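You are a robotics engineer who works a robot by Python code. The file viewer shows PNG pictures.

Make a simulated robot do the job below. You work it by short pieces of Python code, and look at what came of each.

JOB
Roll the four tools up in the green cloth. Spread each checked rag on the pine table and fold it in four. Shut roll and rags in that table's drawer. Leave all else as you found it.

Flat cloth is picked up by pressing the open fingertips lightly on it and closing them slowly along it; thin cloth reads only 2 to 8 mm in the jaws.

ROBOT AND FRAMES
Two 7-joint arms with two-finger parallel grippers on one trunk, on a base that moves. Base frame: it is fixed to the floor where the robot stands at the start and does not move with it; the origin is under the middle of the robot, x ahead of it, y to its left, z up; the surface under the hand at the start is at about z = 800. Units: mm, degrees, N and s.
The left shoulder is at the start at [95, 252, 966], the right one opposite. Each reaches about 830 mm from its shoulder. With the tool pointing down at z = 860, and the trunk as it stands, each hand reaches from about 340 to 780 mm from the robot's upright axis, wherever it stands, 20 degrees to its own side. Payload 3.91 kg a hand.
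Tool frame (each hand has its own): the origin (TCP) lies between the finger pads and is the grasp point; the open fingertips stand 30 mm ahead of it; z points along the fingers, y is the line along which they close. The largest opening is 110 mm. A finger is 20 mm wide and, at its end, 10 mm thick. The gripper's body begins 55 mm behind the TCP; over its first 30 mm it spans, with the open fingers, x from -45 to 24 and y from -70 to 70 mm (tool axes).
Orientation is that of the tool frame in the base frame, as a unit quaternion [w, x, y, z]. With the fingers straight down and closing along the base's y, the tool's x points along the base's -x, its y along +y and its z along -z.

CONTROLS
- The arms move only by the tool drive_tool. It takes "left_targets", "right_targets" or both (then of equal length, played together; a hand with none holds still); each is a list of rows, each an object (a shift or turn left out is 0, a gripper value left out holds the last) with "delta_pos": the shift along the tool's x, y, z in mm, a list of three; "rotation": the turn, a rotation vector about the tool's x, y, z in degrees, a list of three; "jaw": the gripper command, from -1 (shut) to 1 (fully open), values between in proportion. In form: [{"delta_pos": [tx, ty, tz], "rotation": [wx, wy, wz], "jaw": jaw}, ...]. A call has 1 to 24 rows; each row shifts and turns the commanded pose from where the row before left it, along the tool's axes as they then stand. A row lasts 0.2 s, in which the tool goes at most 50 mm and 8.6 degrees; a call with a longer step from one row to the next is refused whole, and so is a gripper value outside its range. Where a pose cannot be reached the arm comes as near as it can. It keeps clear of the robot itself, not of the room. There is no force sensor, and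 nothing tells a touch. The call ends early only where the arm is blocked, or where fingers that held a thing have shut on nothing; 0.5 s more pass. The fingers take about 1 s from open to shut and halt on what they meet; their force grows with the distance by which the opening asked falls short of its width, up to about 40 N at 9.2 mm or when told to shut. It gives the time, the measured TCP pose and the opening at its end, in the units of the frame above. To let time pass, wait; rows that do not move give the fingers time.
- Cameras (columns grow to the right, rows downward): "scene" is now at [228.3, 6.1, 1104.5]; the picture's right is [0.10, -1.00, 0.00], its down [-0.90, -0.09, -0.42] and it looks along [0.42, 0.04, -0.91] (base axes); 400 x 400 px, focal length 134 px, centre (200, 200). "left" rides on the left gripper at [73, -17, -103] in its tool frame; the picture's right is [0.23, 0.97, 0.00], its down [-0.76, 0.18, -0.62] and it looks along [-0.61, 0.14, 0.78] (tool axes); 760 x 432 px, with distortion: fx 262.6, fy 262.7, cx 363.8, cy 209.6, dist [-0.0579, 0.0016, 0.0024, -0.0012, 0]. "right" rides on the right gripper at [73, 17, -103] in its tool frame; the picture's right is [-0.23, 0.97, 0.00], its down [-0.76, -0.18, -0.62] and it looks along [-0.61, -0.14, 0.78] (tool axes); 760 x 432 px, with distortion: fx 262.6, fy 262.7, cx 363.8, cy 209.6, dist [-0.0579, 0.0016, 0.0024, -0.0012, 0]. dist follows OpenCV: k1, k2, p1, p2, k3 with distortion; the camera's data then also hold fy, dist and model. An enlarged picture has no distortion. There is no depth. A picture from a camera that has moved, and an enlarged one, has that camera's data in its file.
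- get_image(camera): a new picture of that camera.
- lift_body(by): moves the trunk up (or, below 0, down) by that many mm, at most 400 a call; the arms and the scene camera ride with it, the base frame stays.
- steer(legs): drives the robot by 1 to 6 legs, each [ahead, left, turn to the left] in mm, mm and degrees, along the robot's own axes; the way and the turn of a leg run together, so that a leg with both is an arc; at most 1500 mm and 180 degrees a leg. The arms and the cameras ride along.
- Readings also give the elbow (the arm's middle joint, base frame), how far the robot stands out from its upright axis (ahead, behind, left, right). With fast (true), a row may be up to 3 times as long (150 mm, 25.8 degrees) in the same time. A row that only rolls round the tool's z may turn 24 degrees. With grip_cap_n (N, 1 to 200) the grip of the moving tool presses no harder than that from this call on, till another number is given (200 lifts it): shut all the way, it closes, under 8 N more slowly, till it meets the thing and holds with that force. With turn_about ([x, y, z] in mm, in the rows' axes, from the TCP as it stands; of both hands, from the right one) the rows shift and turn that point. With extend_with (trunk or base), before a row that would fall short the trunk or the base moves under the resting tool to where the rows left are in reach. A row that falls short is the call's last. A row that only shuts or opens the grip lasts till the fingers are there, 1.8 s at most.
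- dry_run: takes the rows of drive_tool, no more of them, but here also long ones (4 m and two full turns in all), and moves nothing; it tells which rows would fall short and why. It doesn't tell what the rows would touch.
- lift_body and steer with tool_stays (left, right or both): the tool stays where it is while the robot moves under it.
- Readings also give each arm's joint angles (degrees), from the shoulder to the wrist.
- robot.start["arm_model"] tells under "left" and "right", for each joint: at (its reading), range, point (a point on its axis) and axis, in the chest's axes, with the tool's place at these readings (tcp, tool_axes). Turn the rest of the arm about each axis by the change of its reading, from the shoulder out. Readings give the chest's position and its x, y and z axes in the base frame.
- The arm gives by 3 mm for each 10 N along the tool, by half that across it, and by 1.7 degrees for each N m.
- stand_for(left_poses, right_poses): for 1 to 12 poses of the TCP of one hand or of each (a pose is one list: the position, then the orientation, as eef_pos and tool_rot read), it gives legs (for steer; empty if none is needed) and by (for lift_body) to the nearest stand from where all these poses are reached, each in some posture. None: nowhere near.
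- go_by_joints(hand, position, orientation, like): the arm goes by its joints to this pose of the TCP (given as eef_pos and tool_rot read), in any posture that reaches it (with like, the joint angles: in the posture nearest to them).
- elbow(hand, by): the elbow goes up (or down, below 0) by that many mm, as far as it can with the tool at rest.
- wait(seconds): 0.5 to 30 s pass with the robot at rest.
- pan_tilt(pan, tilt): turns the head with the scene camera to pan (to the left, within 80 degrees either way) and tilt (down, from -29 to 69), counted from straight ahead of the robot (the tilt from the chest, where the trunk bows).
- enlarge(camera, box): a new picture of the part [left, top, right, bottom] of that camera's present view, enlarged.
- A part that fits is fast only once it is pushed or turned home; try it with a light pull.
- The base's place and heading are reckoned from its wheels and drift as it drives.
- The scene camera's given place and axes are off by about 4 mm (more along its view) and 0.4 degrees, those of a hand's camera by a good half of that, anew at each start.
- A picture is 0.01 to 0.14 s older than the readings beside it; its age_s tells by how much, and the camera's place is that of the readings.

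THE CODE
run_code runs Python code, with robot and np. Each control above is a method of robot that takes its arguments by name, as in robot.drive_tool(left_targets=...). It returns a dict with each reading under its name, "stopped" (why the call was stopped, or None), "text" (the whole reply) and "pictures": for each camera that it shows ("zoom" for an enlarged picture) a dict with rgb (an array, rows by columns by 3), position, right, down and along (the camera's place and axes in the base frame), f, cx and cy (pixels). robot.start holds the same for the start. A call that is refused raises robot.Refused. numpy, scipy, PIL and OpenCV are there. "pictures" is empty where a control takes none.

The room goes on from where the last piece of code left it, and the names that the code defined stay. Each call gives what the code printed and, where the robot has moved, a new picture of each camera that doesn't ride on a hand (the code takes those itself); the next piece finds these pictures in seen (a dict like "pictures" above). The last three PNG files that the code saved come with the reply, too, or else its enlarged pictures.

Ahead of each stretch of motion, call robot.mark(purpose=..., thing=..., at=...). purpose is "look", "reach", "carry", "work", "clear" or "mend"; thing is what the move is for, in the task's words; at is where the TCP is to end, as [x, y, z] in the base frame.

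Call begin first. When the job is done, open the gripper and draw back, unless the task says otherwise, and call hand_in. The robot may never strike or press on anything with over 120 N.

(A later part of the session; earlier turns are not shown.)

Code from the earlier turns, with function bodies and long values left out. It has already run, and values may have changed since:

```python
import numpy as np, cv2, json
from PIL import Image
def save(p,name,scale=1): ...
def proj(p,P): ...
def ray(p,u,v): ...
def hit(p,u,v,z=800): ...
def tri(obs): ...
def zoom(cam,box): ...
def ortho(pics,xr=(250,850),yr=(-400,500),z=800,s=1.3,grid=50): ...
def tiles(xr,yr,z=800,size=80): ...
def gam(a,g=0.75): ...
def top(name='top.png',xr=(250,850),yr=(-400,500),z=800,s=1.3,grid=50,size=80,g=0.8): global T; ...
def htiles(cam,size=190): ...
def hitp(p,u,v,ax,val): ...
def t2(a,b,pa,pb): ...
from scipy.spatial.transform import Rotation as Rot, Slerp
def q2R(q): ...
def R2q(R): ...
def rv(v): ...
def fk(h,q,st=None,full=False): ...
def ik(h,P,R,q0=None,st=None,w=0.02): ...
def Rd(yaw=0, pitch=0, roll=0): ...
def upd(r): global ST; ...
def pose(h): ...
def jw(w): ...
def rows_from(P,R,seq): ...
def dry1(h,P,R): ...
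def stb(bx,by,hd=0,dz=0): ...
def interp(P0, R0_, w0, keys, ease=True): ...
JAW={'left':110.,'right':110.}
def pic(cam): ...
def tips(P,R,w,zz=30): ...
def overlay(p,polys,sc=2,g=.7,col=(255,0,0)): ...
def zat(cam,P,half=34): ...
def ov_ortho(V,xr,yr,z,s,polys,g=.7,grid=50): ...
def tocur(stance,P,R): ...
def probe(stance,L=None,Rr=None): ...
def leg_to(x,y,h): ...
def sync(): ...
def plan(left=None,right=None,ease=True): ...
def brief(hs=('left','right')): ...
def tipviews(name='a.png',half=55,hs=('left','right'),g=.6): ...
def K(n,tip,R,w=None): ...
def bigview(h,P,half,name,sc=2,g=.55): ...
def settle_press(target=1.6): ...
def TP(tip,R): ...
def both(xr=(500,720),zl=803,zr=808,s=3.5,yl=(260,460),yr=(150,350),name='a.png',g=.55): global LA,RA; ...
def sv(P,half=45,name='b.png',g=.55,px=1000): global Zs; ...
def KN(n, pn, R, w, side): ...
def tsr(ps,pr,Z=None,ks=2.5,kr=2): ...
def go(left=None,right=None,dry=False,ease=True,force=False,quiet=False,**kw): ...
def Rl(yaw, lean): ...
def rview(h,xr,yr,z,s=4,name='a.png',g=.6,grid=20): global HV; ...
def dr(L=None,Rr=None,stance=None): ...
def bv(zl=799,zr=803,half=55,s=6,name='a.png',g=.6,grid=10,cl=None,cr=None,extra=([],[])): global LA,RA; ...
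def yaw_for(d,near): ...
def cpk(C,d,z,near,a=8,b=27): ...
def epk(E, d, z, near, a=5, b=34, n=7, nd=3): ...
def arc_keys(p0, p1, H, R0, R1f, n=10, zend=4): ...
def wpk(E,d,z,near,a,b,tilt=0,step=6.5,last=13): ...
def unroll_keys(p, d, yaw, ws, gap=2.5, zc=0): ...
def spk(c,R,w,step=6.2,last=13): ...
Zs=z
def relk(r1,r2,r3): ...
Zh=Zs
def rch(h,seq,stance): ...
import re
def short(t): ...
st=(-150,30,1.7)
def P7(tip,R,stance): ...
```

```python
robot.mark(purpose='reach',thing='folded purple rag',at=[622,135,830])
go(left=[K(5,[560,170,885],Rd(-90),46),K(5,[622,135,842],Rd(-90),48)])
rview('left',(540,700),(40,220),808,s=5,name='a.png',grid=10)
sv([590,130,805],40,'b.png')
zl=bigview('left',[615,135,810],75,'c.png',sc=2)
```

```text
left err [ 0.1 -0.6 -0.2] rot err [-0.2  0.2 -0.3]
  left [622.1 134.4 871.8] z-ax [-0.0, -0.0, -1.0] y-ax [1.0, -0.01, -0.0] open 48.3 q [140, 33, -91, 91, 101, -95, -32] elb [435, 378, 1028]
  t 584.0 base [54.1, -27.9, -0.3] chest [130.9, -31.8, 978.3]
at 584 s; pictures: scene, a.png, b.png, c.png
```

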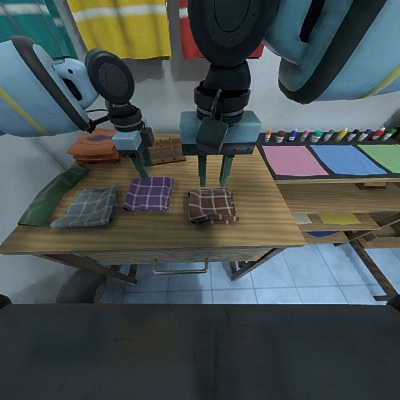

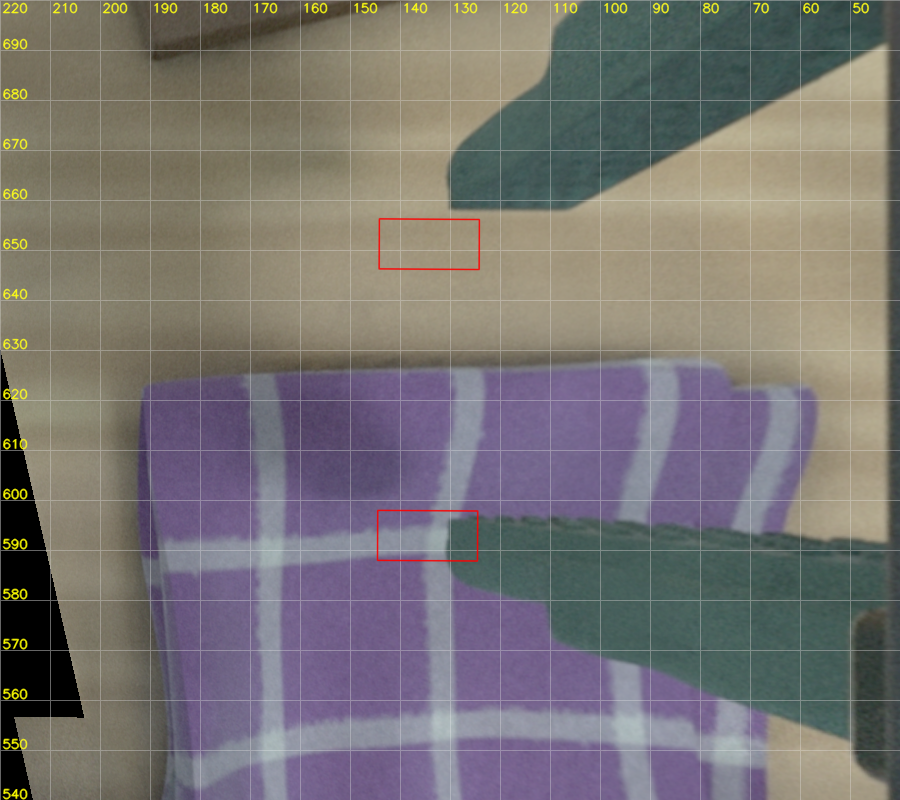

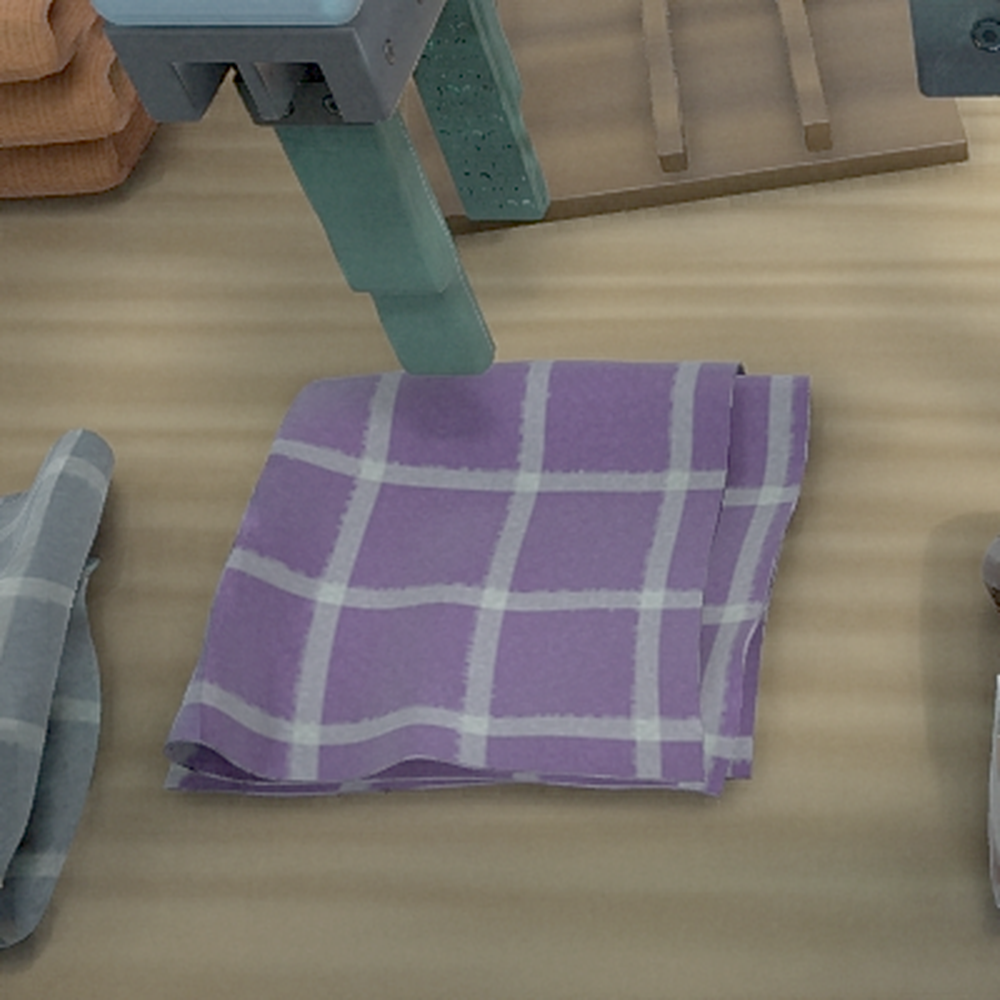

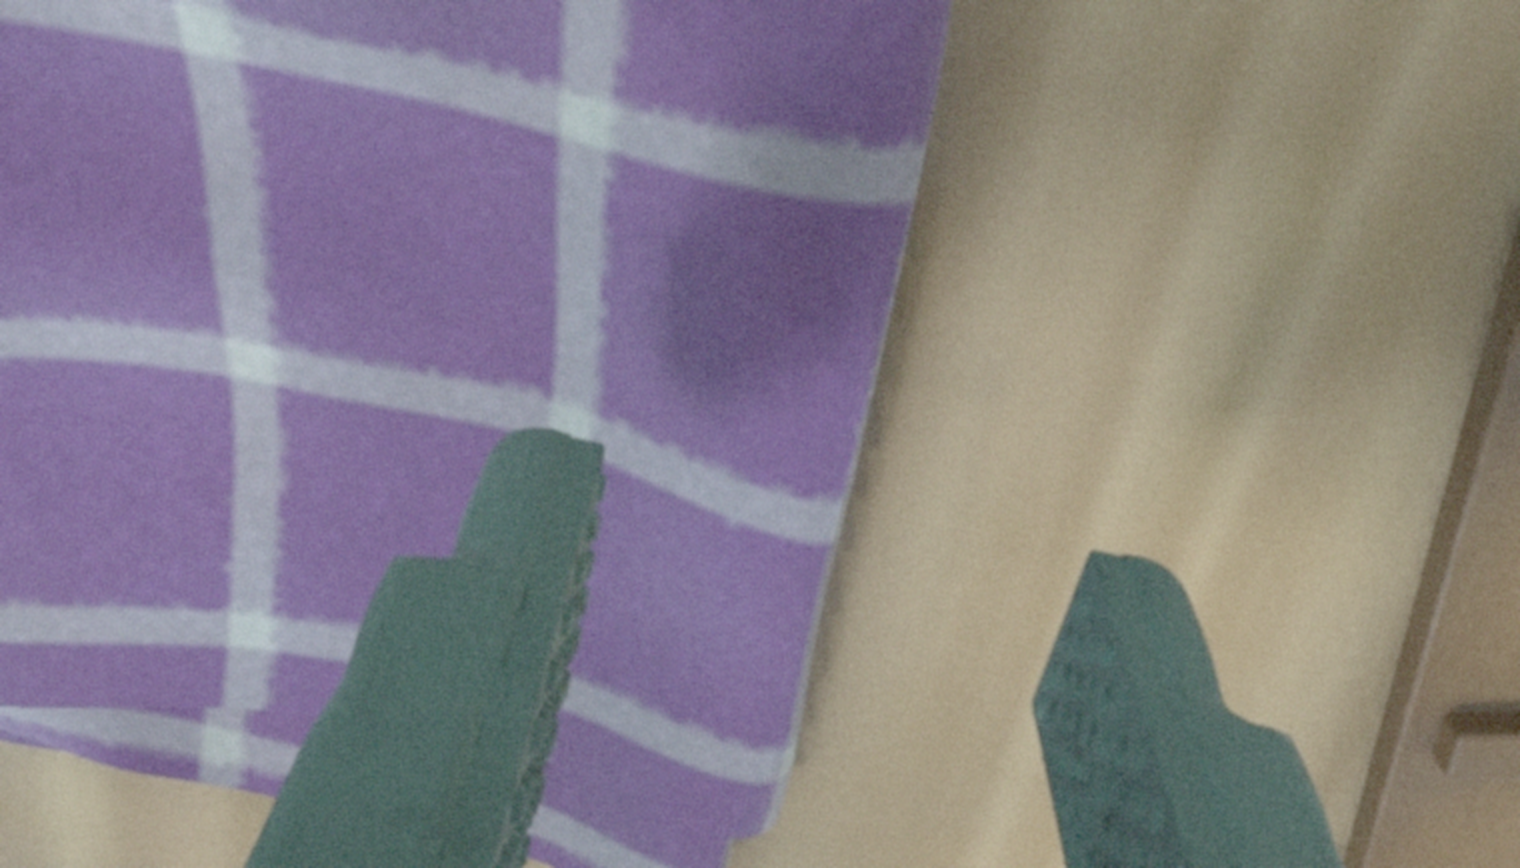

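```python
R=Rd(-87.5)
d3=np.array([0.999,0.044,0]); E=np.array([626.3,133,799.8])
p=E+d3*8; s=-d3; w=46
robot.mark(purpose='reach',thing='folded purple rag',at=[612,133,830])
go(left=[KN(3,p+[0,0,12],R,w,s),KN(3,p,R,w,s)],quiet=True)
brief(('left',))
ks=[KN(1,p-d3*a,R,x,s) for a,x in ((1.5,39.5),(3,33),(4.5,26.5),(6,20),(7,13.5))]
p2=p-d3*7.5
ks+=[KN(1,p2,R,0,s),KN(1,p2+[0,0,.8],R,0,s),KN(1,p2+[0,0,1.8],R,0,s),KN(1,p2+[0,0,3],R,0,s)]
robot.mark(purpose='work',thing='folded purple rag (pinch its fold)',at=[625,133,833])
go(left=ks,ease=False,grip_cap_n=22)
sv([590,130,805],40,'b.png')
tipviews('a.png',80,('left',))
```

```text
left err [-0.6 -0.9  0.8] rot err [-0.2  0.1 -0.2]
  left [610.7 131.4 830.6] z-ax [-0.0, -0.0, -1.0] y-ax [1.0, 0.04, -0.0] open 45.6 q [136, 35, -92, 95, 97, -92, -27] elb [435, 385, 1008]
  t 585.5 base [54.1, -27.9, -0.3] chest [130.9, -31.9, 978.3]
  left err [ 0.4 -1.2  0.7] rot err [-0.2  0.1 -0.2]
  left [625.7 131.8 833.5] z-ax [-0.0, -0.0, -1.0] y-ax [1.0, 0.04, -0.0] open 3.7 q [136, 33, -92, 91, 97, -92, -30] elb [439, 378, 1007]
  t 587.7 base [54.1, -27.9, -0.3] chest [131.0, -31.8, 978.3]
at 588 s; pictures: scene, b.png, a.png
```

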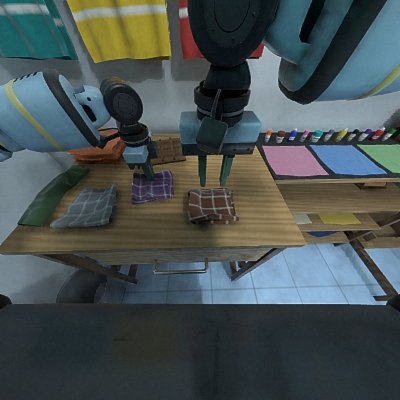

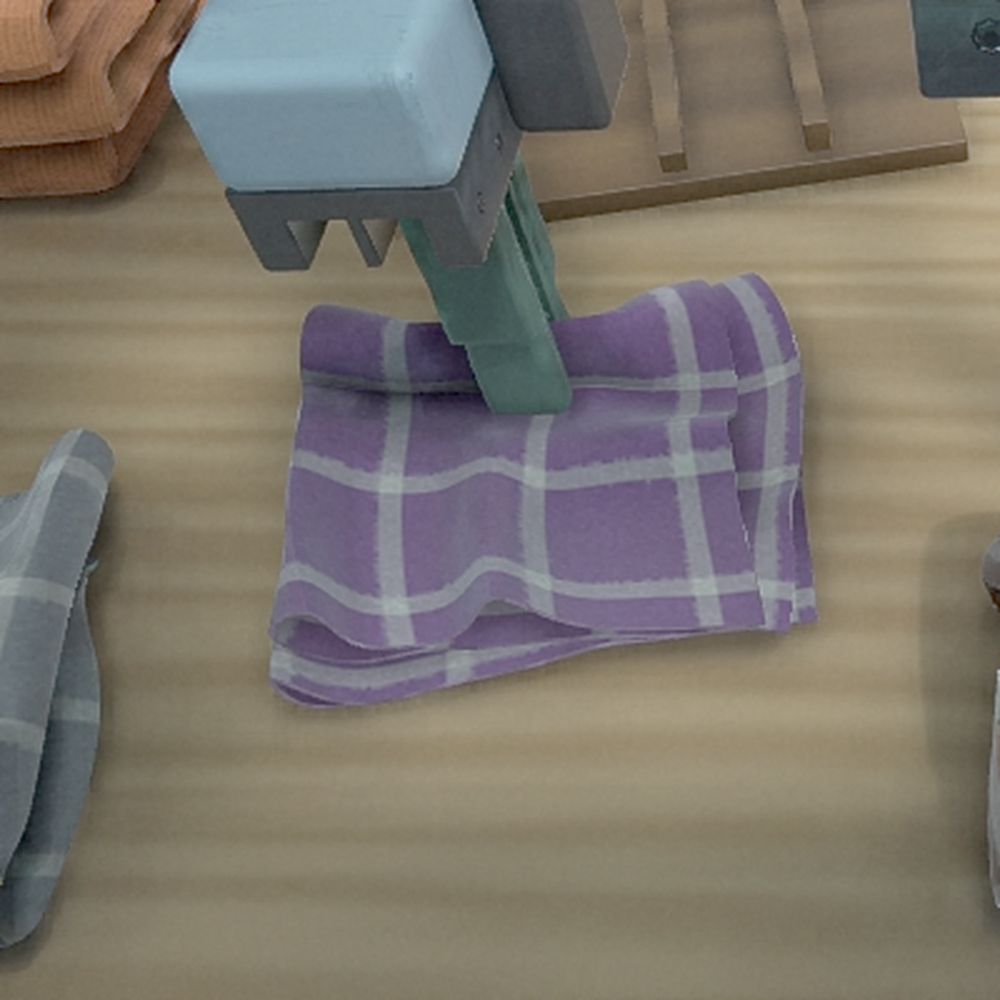

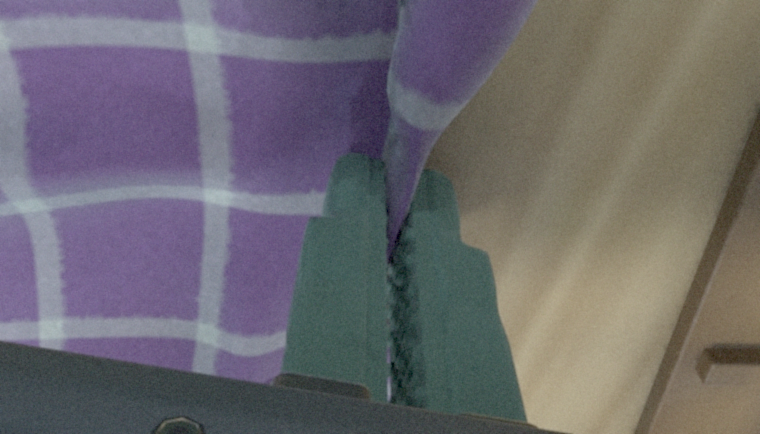

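```python
robot.mark(purpose='carry',thing='folded purple rag',at=[540,190,985])
go(left=[K(4,[612,135,860],R,0),K(4,[575,150,925],Rd(-80),0),K(4,[540,190,955],Rd(-60),0)])
sv([540,190,900],55,'b.png')
tipviews('a.png',130,('left',))
```

```text
left err [ 0.4  0.  -0.1] rot err [-0.1  0.1 -0.3]
  left [540.4 190.  984.9] z-ax [-0.0, -0.0, -1.0] y-ax [0.87, 0.5, -0.0] open 4.1 q [152, 45, -86, 103, 113, -106, 2] elb [378, 434, 1077]
  t 590.6 base [54.1, -27.9, -0.3] chest [130.9, -31.9, 979.4]
at 591 s; pictures: scene, b.png, a.png
```

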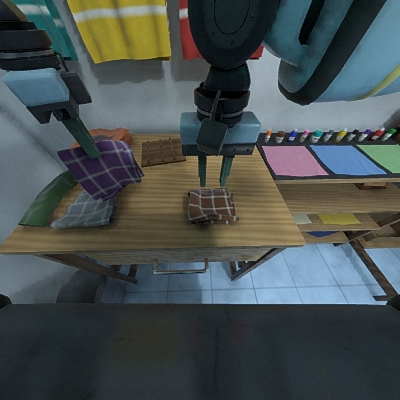

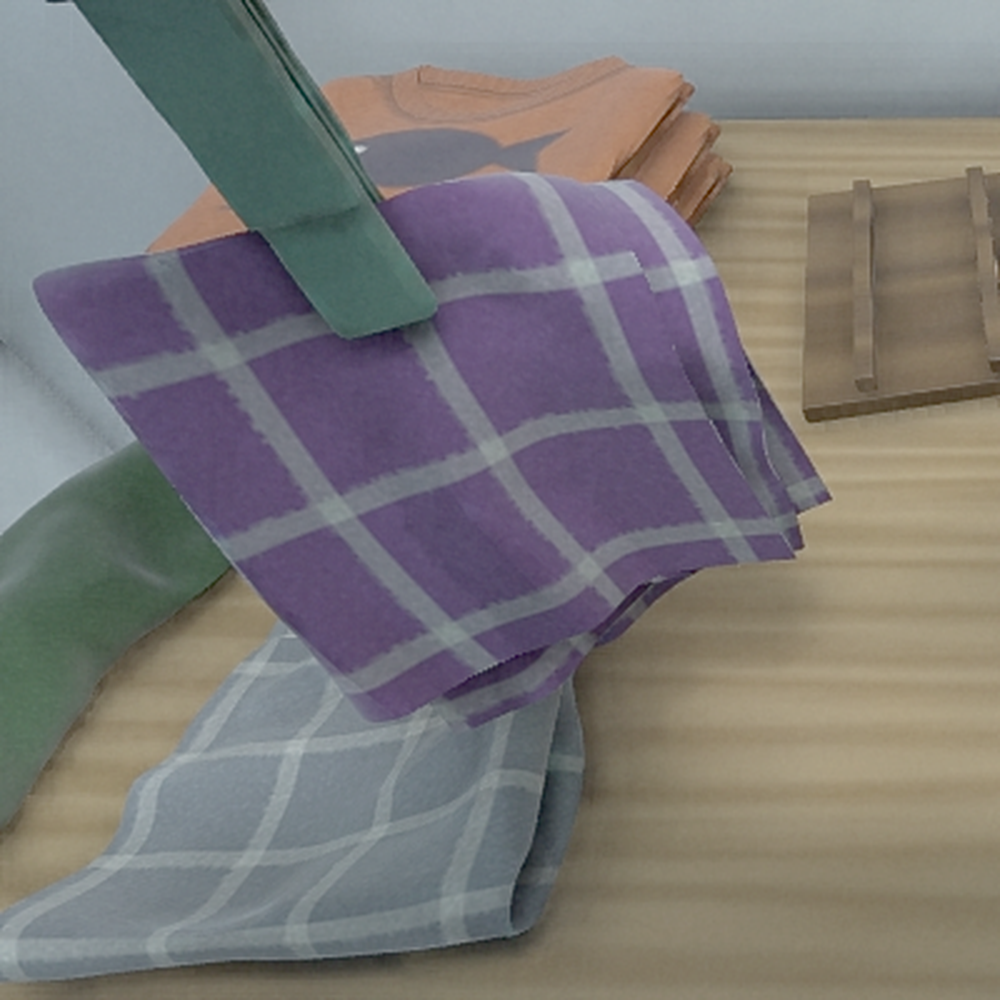

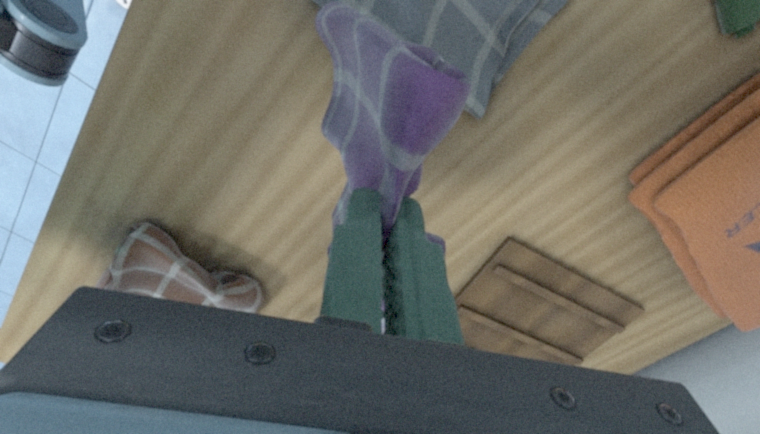

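```python
robot.mark(purpose='reach',thing="the table's drawer handle",at=[355,-10,712])
r=upd(robot.lift_body(by=120)); sync()
print(r['stopped']); print(r['text'][-520:]); brief()
```

```text
None
t_elbow: [383.9, 418.2, 1156.1]
right_eef_pos: [500.9, -59.6, 1062.8]
right_tool_rot: [-0.002, -0.019, 1.0, 0.0]
right_opening: 30.9
right_joint angles: [127.6, 14.2, -68.0, 96.9, 100.1, -112.5, 83.8]
right_elbow: [451.9, -339.1, 1130.9]
trunk travel left (down, up): [-346.0, 169.0]
robot x, y, heading: [54.2, -27.9, -0.3]
stands out: [550.0, 310.0, 520.0, 370.0]
chest position: [109.1, -31.7, 1091.9]
chest axes: [[0.8568, -0.0001, -0.5157], [0.0001, 1.0, -0.0001], [0.5157, 0.0, 0.8568]]
head pan, tilt: [0.1, 51.9]
  left [ 540.4  189.5 1103.7] z-ax [0.0, -0.0, -1.0] y-ax [0.87, 0.5, 0.0] open 4.1 q [135, 41, -72, 98, 106, -115, 2] elb [384, 418, 1156]
  right [ 500.9  -59.6 1062.8] z-ax [-0.0, -0.0, -1.0] y-ax [-0.04, 1.0, 0.0] open 30.9 q [128, 14, -68, 97, 100, -112, 84] elb [452, -339, 1131]
  t 593.3 base [54.2, -27.9, -0.3] chest [109.1, -31.7, 1091.9]
at 593 s; pictures: scene
```

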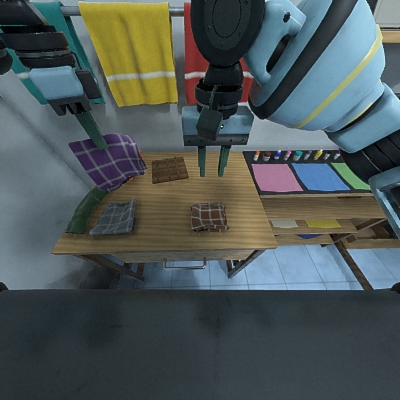

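```python
sv([370,23,698],40,'c.png'); Zh2=Zs
for st in [(-150,30,1.7),(-130,30,1.7),(-140,60,1.7)]:
    print(st)
    for th,ph in ((40,0),(45,0),(50,0),(50,15),(45,25)):
        R=Rd(90,th,ph)
        seq=[((330,-100,900),Rd(60,th/2,ph/2)),((330,-10,720),R)]+[((x,-10,692),R) for x in (378,300,250,200,160,130,100,70)]
        print('  ',th,ph,short(rch('right',seq,st)))
    for nm,h,seq in [('roll','left',[((540,409,900),Rd(1)),((540,409,798),Rd(1))]),
                     ('grey','left',[((460,275,900),Rd(-90)),((460,275,800),Rd(-90))]),
                     ('brown','right',[((521,-20,900),Rd(0)),((521,-20,800),Rd(0))]),
                     ('drL','left',[((330,150,880),Rd(0)),((330,230,780),Rd(0)),((330,145,650),Rd(0,0,25))]),
                     ('drM','left',[((330,50,880),Rd(0)),((330,-45,780),Rd(0)),((330,65,650),Rd(0,0,-25))]),
                     ('drR','right',[((330,-200,880),Rd(0)),((330,-200,780),Rd(0)),((330,-90,650),Rd(0,0,-25))]),
                     ('drL2','left',[((220,100,880),Rd(-90)),((220,100,650),Rd(-90))])]:
        print('  ',nm,short(rch(h,seq,st)))
```

```text
(-150, 30, 1.7)
   40 0 ('10', "the arm would meet the robot's body", '18.0', '0.0')
   45 0 ('10', "the arm would meet the robot's body", '30.0', '0.0')
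   50 0 ('9, 10', "the arm would meet the robot's body", '29.0', '0.0')
   50 15 ('10', "the arm would meet the robot's body", '21.0', '0.0')
   45 25 OK
   roll OK
   grey OK
   brown OK
   drL OK
   drM ('1, 2, 3', 'the arm would meet the other arm', '85.0', '17.0')
   drR OK
   drL2 OK
(-130, 30, 1.7)
   40 0 ('9, 10', "the arm would meet the robot's body", '8.0', '0.0')
   45 0 ('9, 10', "the arm would meet the robot's body", '20.0', '0.0')
   50 0 ('8, 9, 10', "the arm would meet the robot's body", '19.0', '0.0')
   50 15 ('9, 10', "the arm would meet the robot's body", '11.0', '0.0')
   45 25 ('10', "the arm would meet the robot's body", '22.0', '0.0')
   roll OK
   grey OK
   brown OK
   drL OK
   drM ('1, 2, 3', 'the arm would meet the other arm', '88.0', '18.0')
   drR OK
   drL2 OK
(-140, 60, 1.7)
   40 0 ('10', "the arm would meet the robot's body", '28.0', '0.0')
   45 0 ('9, 10', "the arm would meet the robot's body", '9.0', '0.0')
   50 0 ('9, 10', "the arm would meet the robot's body", '9.0', '0.0')
   50 15 ('10', "the arm would meet the robot's body", '33.0', '0.0')
   45 25 ('10', "the arm would meet the robot's body", '14.0', '0.0')
   roll OK
   grey OK
   brown OK
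   drL OK
   drM ('1, 2, 3', 'the arm would meet the other arm', '121.0', '23.0')
   drR OK
   drL2 OK
at 594 s; pictures: scene, c.png
```

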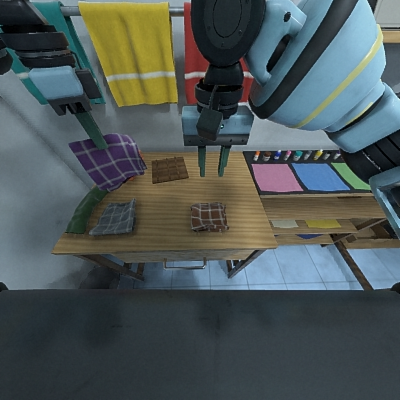

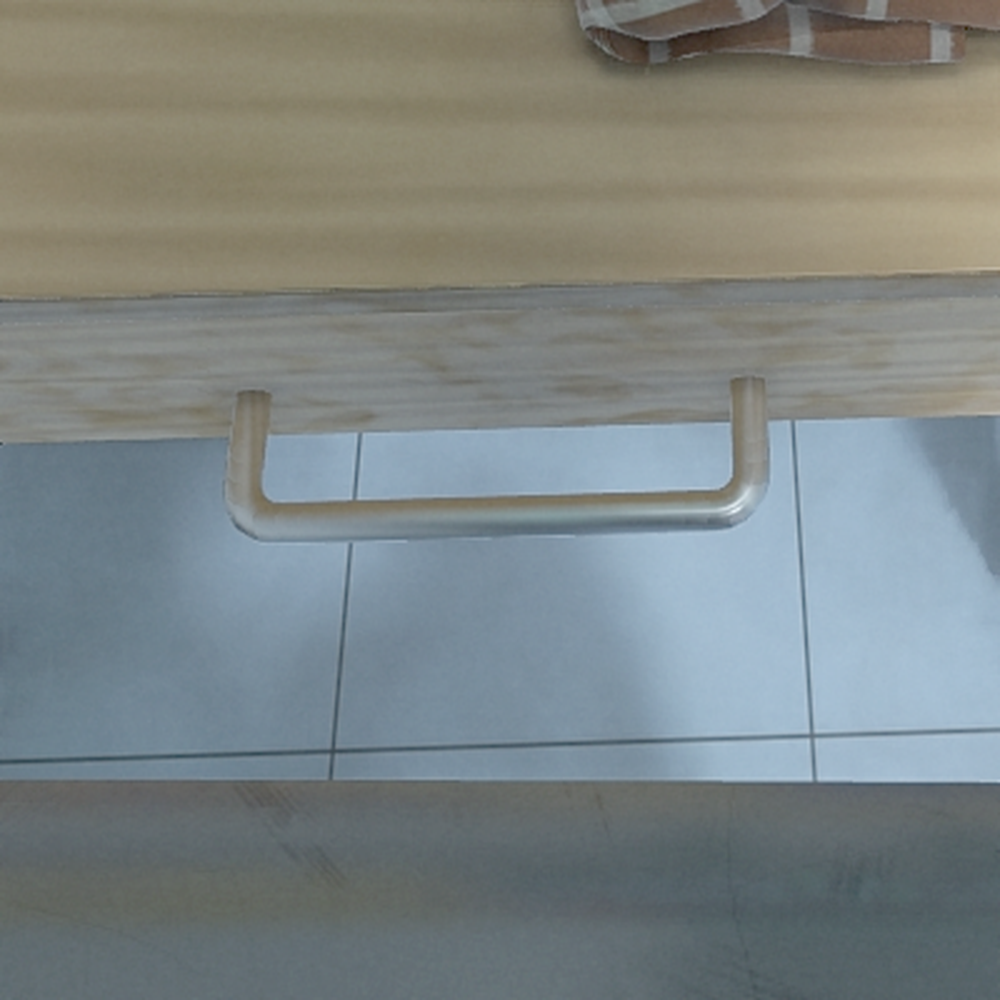

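```python
leg=leg_to(-150,30,1.7); print(leg)
r=upd(robot.steer(legs=[leg])); sync()
print(r['stopped']); print(r['text'][-330:]); brief()
sv([370,23,698],32,'c.png'); Zh3=Zs
sv([400,23,720],100,'b.png'); Zw=Zs
```

```text
[-203.48772696334575, 60.39345657701674, 2.0]
None
83.8]
right_elbow: [258.0, -268.1, 1131.0]
trunk travel left (down, up): [-346.0, 169.0]
robot x, y, heading: [-151.8, 24.8, 2.1]
stands out: [550.0, 310.0, 520.0, 370.0]
chest position: [-96.3, 26.2, 1092.0]
chest axes: [[0.8566, 0.0317, -0.5149], [-0.0371, 0.9993, -0.0002], [0.5146, 0.0193, 0.8572]]
head pan, tilt: [0.1, 51.9]
  left [ 326.7  263.7 1105.2] z-ax [0.0, -0.0, -1.0] y-ax [0.85, 0.53, 0.0] open 4.1 q [135, 41, -72, 98, 106, -115, 2] elb [163, 486, 1157]
  right [ 296.6   12.4 1064. ] z-ax [-0.0, -0.0, -1.0] y-ax [-0.08, 1.0, 0.0] open 30.9 q [128, 14, -68, 97, 100, -112, 84] elb [258, -268, 1131]
  t 595.8 base [-151.8, 24.8, 2.1] chest [-96.3, 26.2, 1092.0]
at 596 s; pictures: scene, c.png, b.png
```

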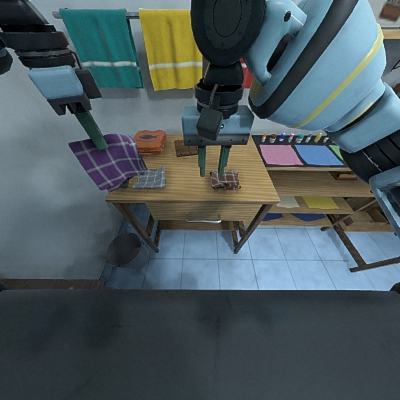

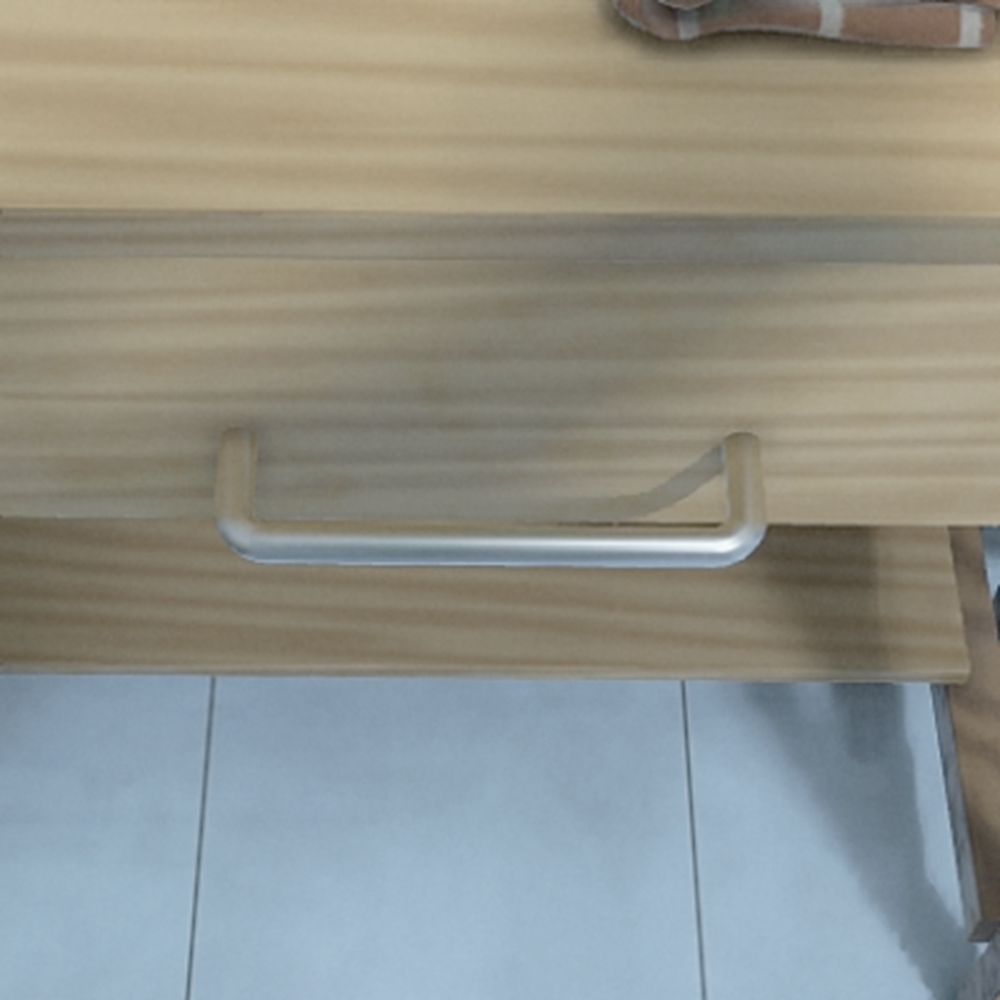

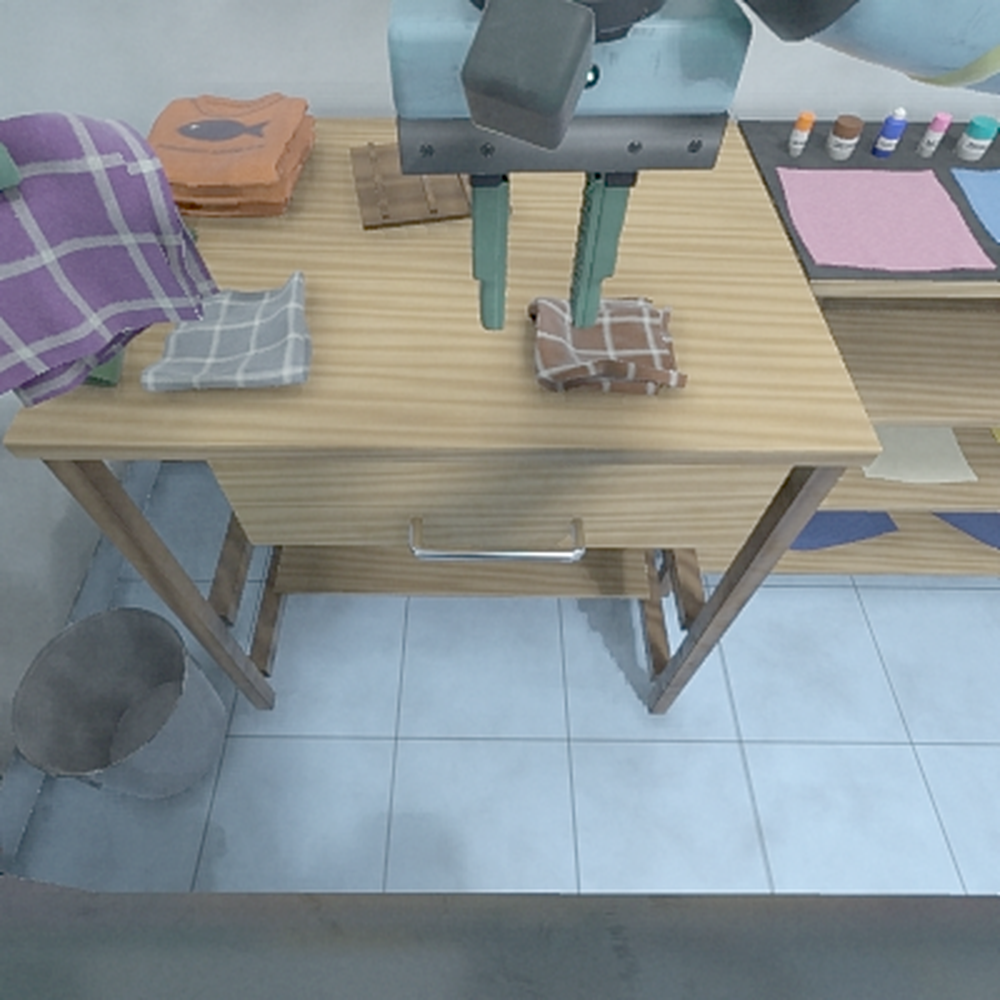

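```python
f=lambda Z,u,v:(Z,u/2.5,v/2.5)
for nm,a,b,c in [('Lroot top',(241,358),(253,391),(237,428)),('Rroot top',(803,341),(748,378),(742,433)),('Lbend',(238,502),(251,516),(243,535)),('Rbend',(797,486),(741,503),(740,542))]:
    X,e=tri([f(Zh,*a),f(Zh2,*b),f(Zh3,*c)]); print(nm,X,np.round(e,1))
for nm,uv in dict(tL=(5,442),tR=(878,451)).items(): print(nm,hit(Zw,uv[0]/2.5,uv[1]/2.5,800))
for nm,uv in dict(e0=(0,208),e1=(999,217)).items(): print(nm,hit(Zh3,uv[0]/2.5,uv[1]/2.5,800))
for nm,uv in dict(under=(500,260),bot=(500,521),root=(490,431)).items(): print(nm,[hitp(Zh3,uv[0]/2.5,uv[1]/2.5,0,x) for x in (401,406,412)])
for nm,uv in dict(bL=(250,545),bR=(730,548),tL=(208,461)).items(): print(nm,[hitp(Zw,uv[0]/2.5,uv[1]/2.5,0,x) for x in (398,406,412)])
```

```text
Lroot top [409.4 109.  671.9] [0.7 0.3 0.7]
Rroot top [413.7 -51.1 673. ] [0.2 0.2 0. ]
Lbend [373.7 104.2 667.2] [1.1 0.5 0.6]
Rbend [377.5 -48.7 667.9] [0.2 0.7 0.5]
tL [390.5 445.  800. ]
tR [ 409.9 -285.8  800. ]
e0 [396.9 162.4 800. ]
e1 [ 404.4 -104.5  800. ]
under [array([401. ,  28.1, 778.3]), array([406. ,  28.1, 771.5]), array([412. ,  28. , 763.4])]
bot [array([401. ,  24.7, 633.9]), array([406. ,  24.6, 625. ]), array([412. ,  24.5, 614.4])]
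root [array([401. ,  29.1, 689.5]), array([406. ,  29.1, 681.4]), array([412. ,  29. , 671.8])]
bL [array([398. , 286.7, 624.3]), array([406. , 292.6, 609.9]), array([412. , 297.1, 599. ])]
bR [array([ 398. , -204.2,  652.6]), array([ 406. , -209.8,  638.7]), array([ 412. , -213.9,  628.4])]
tL [array([398. , 283.6, 771.8]), array([406. , 289.5, 760.8]), array([412. , 294. , 752.5])]
at 596 s; pictures: none, as the robot has not moved
```

```python
TA=rv([0,0,1.6]); ux=TA[:,0]; uy=TA[:,1]
RH=TA@Rd(90,45,25); BAR=np.array([372.5,8,668.])
print(short(rch('right',[(BAR-45*RH[:,2],RH),(BAR+13*RH[:,2],RH)]+[(BAR+13*RH[:,2]-ux*d,RH) for d in (100,200,250,280,300)],None)))
robot.mark(purpose='reach',thing="the table's drawer handle",at=list(map(float,BAR-17*RH[:,2])))
from scipy.spatial.transform import Slerp
Rm=Slerp([0,1],Rot.from_matrix([pose('right')[1],RH]))(0.6).as_matrix()
JAW['right']=31
go(right=[K(9,[305,-25,850],Rm,31),K(8,BAR-42*RH[:,2],RH,31)])
zr=bigview('right',BAR,150,'a.png',sc=2); p=pic('right')
sv(BAR,32,'c.png')
```

```text
OK
  right err [-0.3 -0.2 -0.1] rot err [ 0.1 -0.1 -0.2]
  right [326.9 -23.9 714. ] z-ax [0.63, 0.44, -0.64] y-ax [-0.71, -0.02, -0.71] open 30.9 q [104, 34, -119, 116, -1, -52, 27] elb [210, -379, 982]
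  t 600.2 base [-152.2, 24.9, 2.1] chest [-96.2, 26.0, 1091.8]
at 600 s; pictures: scene, a.png, c.png
```

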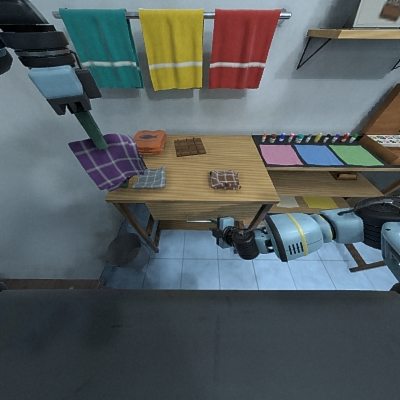

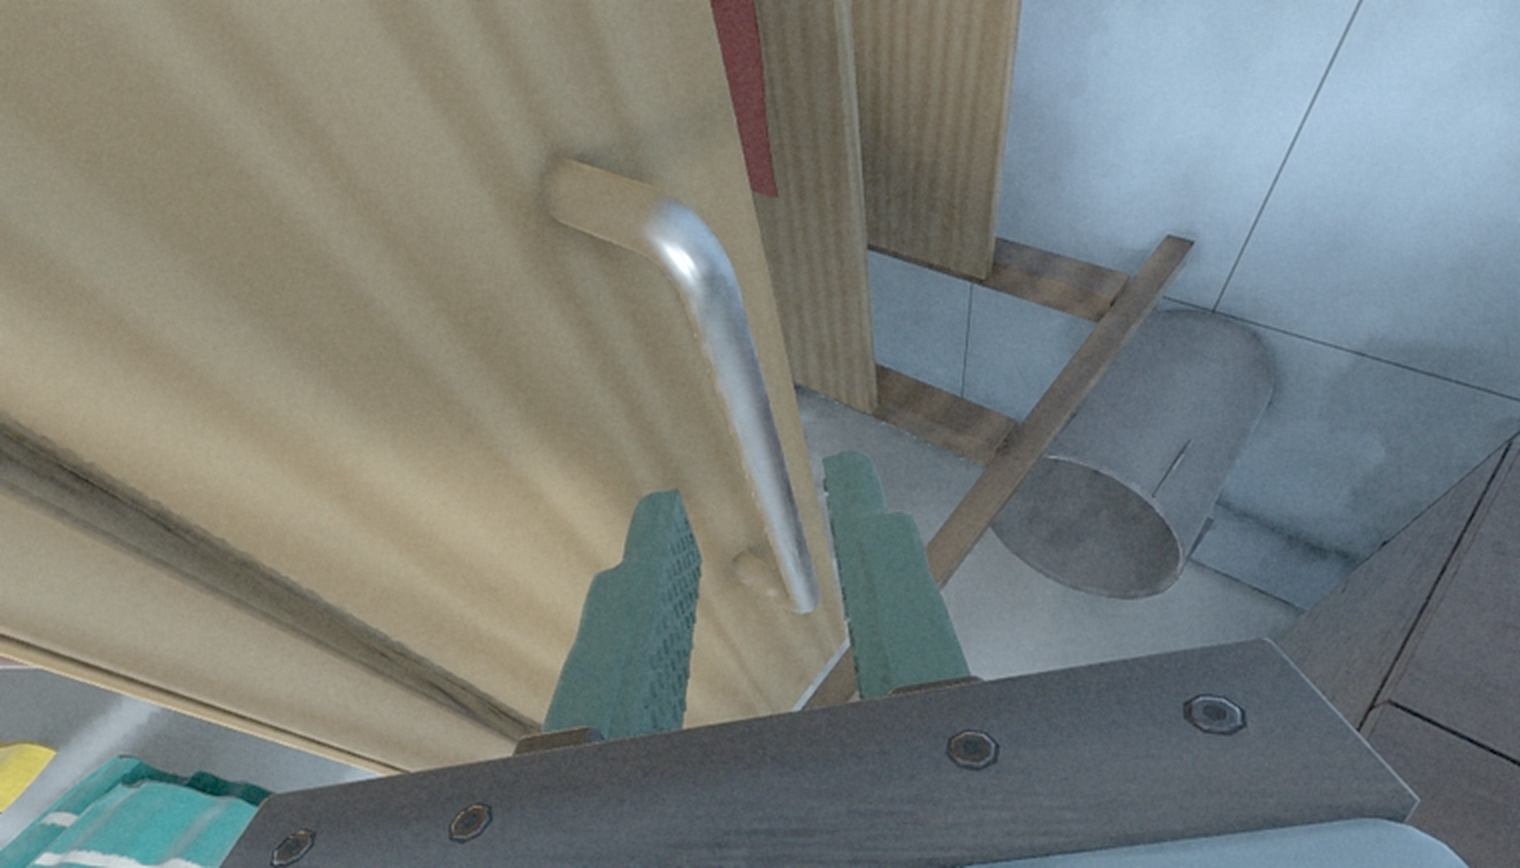

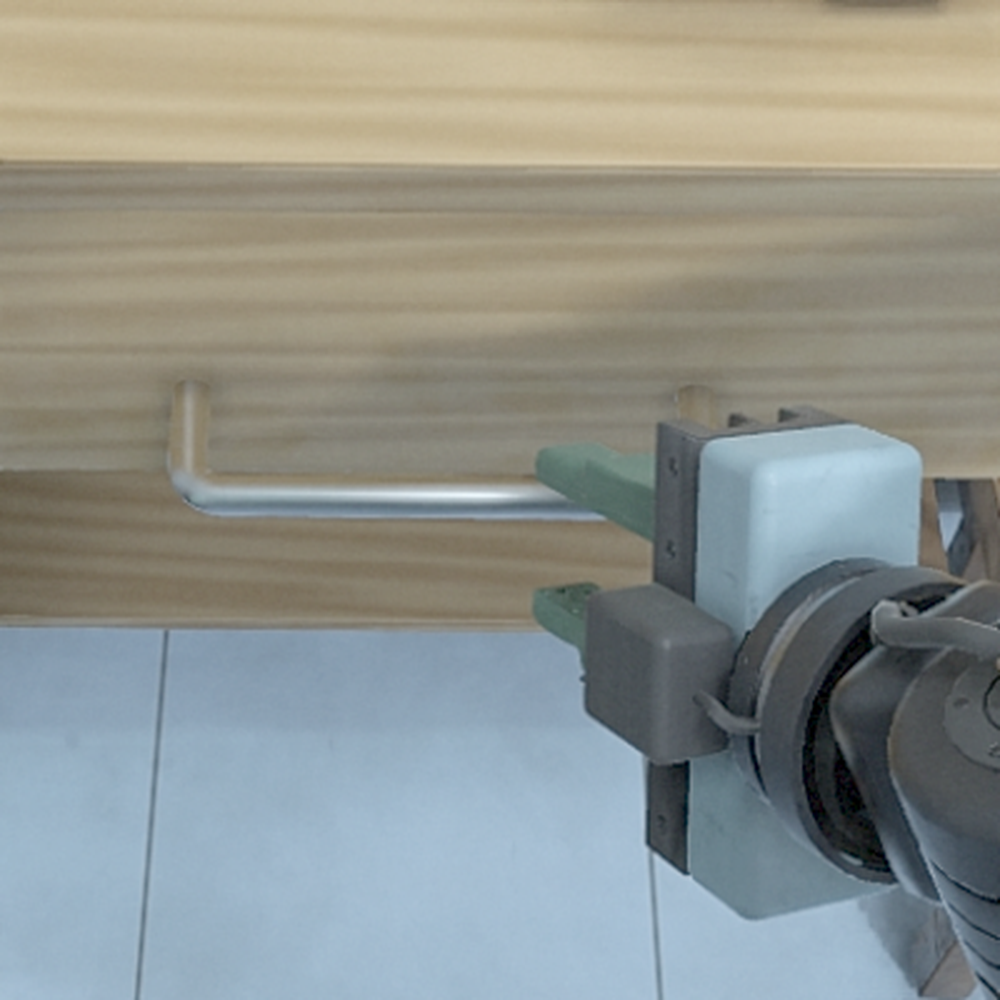

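```python
for nm,a,b in [('Rbend',(690,243),(738,540)),('Rroot',(560,188),(742,444)),('Lbend',(803,600),(243,535)),('Lroot',(748,567),(237,439))]:
    X,e=tri([(zr,a[0]/2,a[1]/2),f(Zh3,*b)]); print(nm,X,np.round(e,1))
# bar radius from its width in the hand view, and the bar's place in tool axes
P,R=pose('right')
def plane(Z,a,b,sc):
    n=np.cross(ray(Z,a[0]/sc,a[1]/sc),ray(Z,b[0]/sc,b[1]/sc)); n/=np.linalg.norm(n); return n,n@Z['position']
n1,d1=plane(zr,(718,330),(800,580),2); n2,d2=plane(Zh3,(280,542),(700,547),2.5)
X=np.linalg.solve(np.array([n1,n2,[0,1,0]]),[d1,d2,8]); print('bar at y=8',X,'tool',R.T@(X-P), 'dir',np.cross(n1,n2)/np.linalg.norm(np.cross(n1,n2)))
im=zr['rgb'].copy()
for t in tips(P,R,31):
    cv2.polylines(im,[proj(zr,t).round().astype(np.int32)],True,(255,0,0),1)
for t in tips(BAR-17*RH[:,2],RH,31):
    cv2.polylines(im,[proj(zr,t).round().astype(np.int32)],True,(0,0,255),1)
Image.fromarray(gam(im,.6)).resize((1520,868)).save('a.png')
```

```text
Rbend [378.  -48.4 666.8] [0.6 0.6]
Rroot [412.6 -51.8 669.2] [0.6 0.6]
Lbend [370.9 104.4 670.5] [1.2 1.2]
Lroot [404.1 110.1 670. ] [2.6 2.6]
bar at y=8 [374.    8.  667.8] tool [ 0.3 -1.  73.3] dir [ 0. -1.  0.]
at 600 s; pictures: a.png
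```

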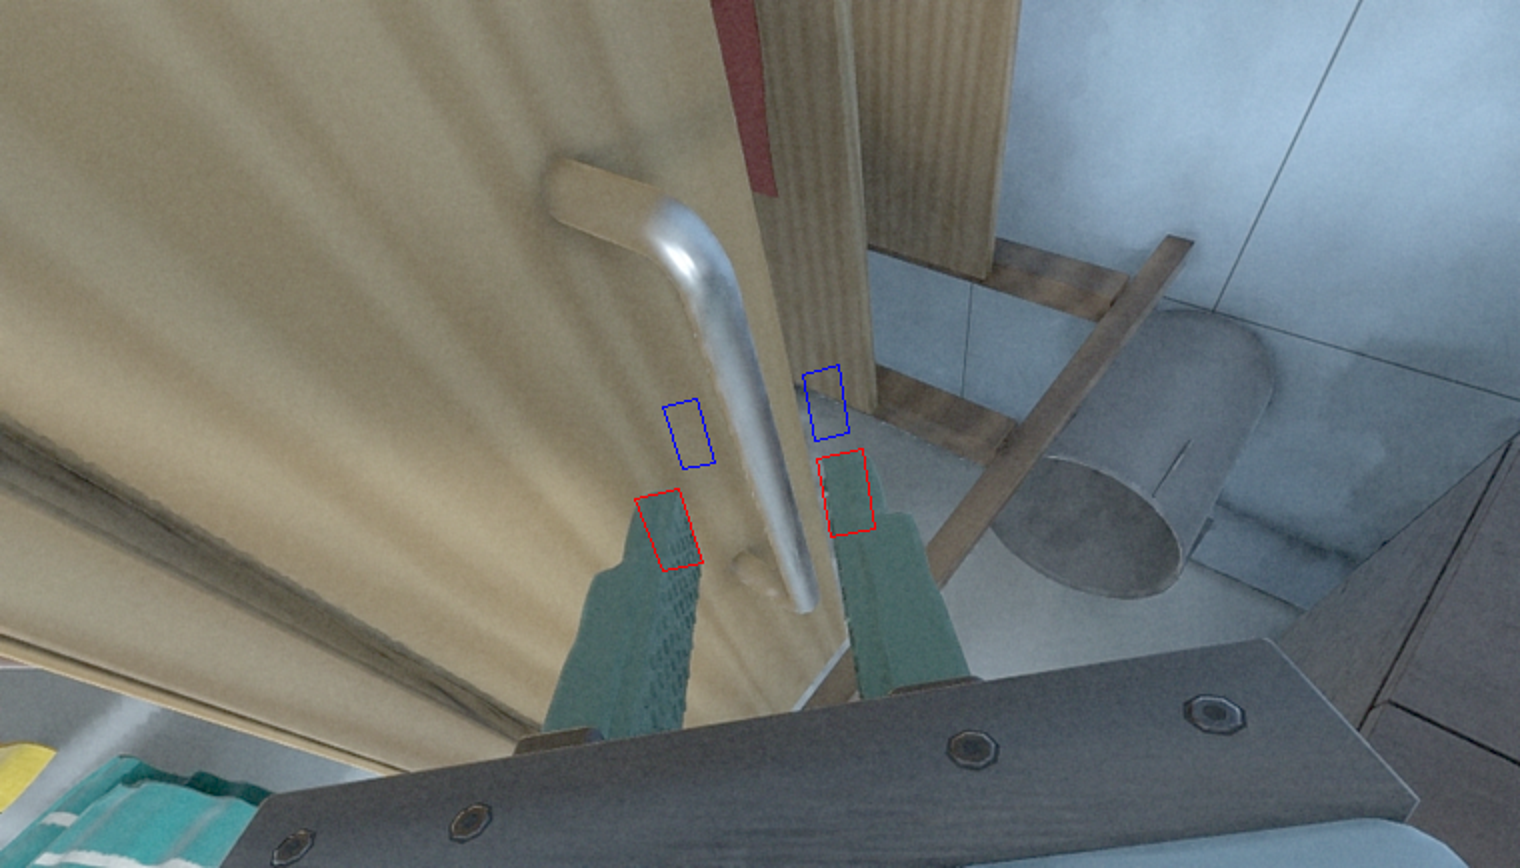

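```python
BAR=np.array([373.3,8,668.]); G=BAR+12.5*RH[:,2]
go(right=[K(5,G,RH,28),K(1,G,RH,0)],grip_cap_n=40)
zr=bigview('right',BAR,110,'a.png',sc=2)
```

```text
right err [0.4 0.8 0.4] rot err [-0.2 -0.  -0.2]
  right [362.7   1.1 679.6] z-ax [0.63, 0.44, -0.64] y-ax [-0.71, -0.02, -0.71] open 11.6 q [101, 27, -118, 103, -1, -46, 28] elb [220, -343, 965]
  t 602.3 base [-152.2, 25.0, 2.1] chest [-96.3, 26.1, 1092.8]
at 602 s; pictures: scene, a.png
```

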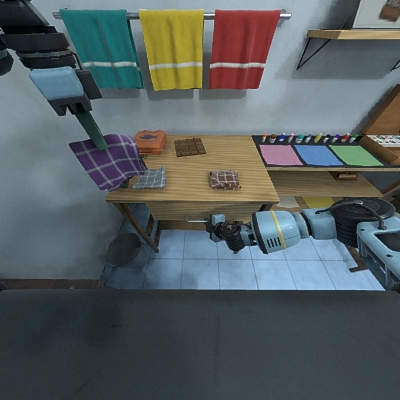

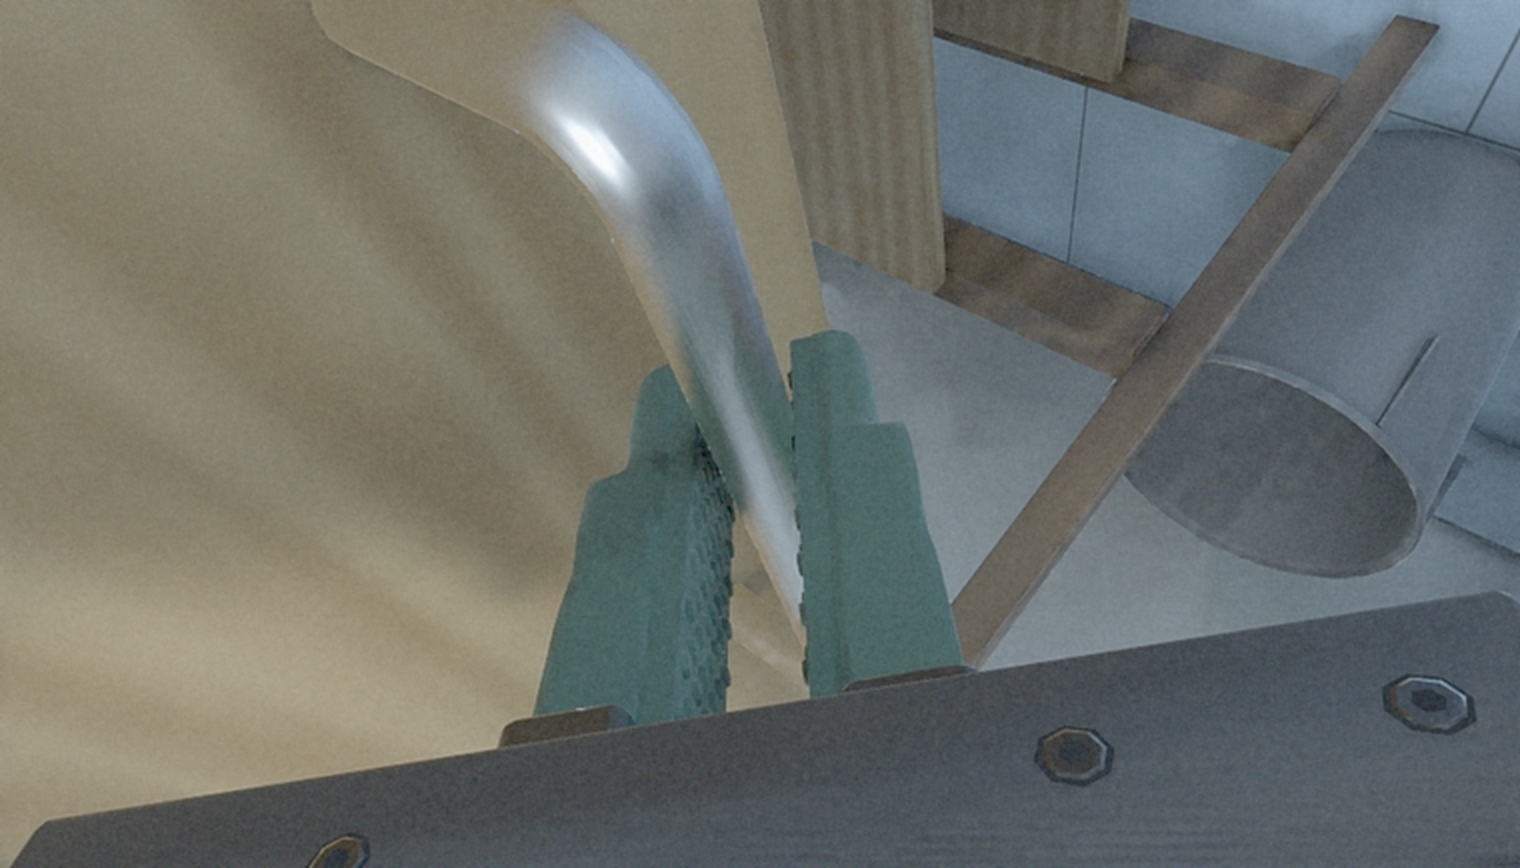

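```python
robot.mark(purpose='work',thing="the table's drawer (pull open)",at=list(map(float,G-30*RH[:,2]-ux*280)))
go(right=[K(2,G-ux*10,RH,0),K(9,G-ux*190,RH,0)])
sv([320,30,680],85,'b.png')
zr=bigview('right',BAR-ux*190,200,'a.png',sc=2)
```

```text
right err [ 1.3  0.7 -1.1] rot err [-0.5 -0.4 -0.3]
  right [173.7  -4.3 678.1] z-ax [0.64, 0.43, -0.64] y-ax [-0.7, -0.02, -0.71] open 11.6 q [87, 28, -124, 128, -18, -77, 29] elb [179, -351, 897]
  t 604.7 base [-152.2, 24.9, 2.1] chest [-96.1, 26.0, 1092.1]
at 605 s; pictures: scene, b.png, a.png
```

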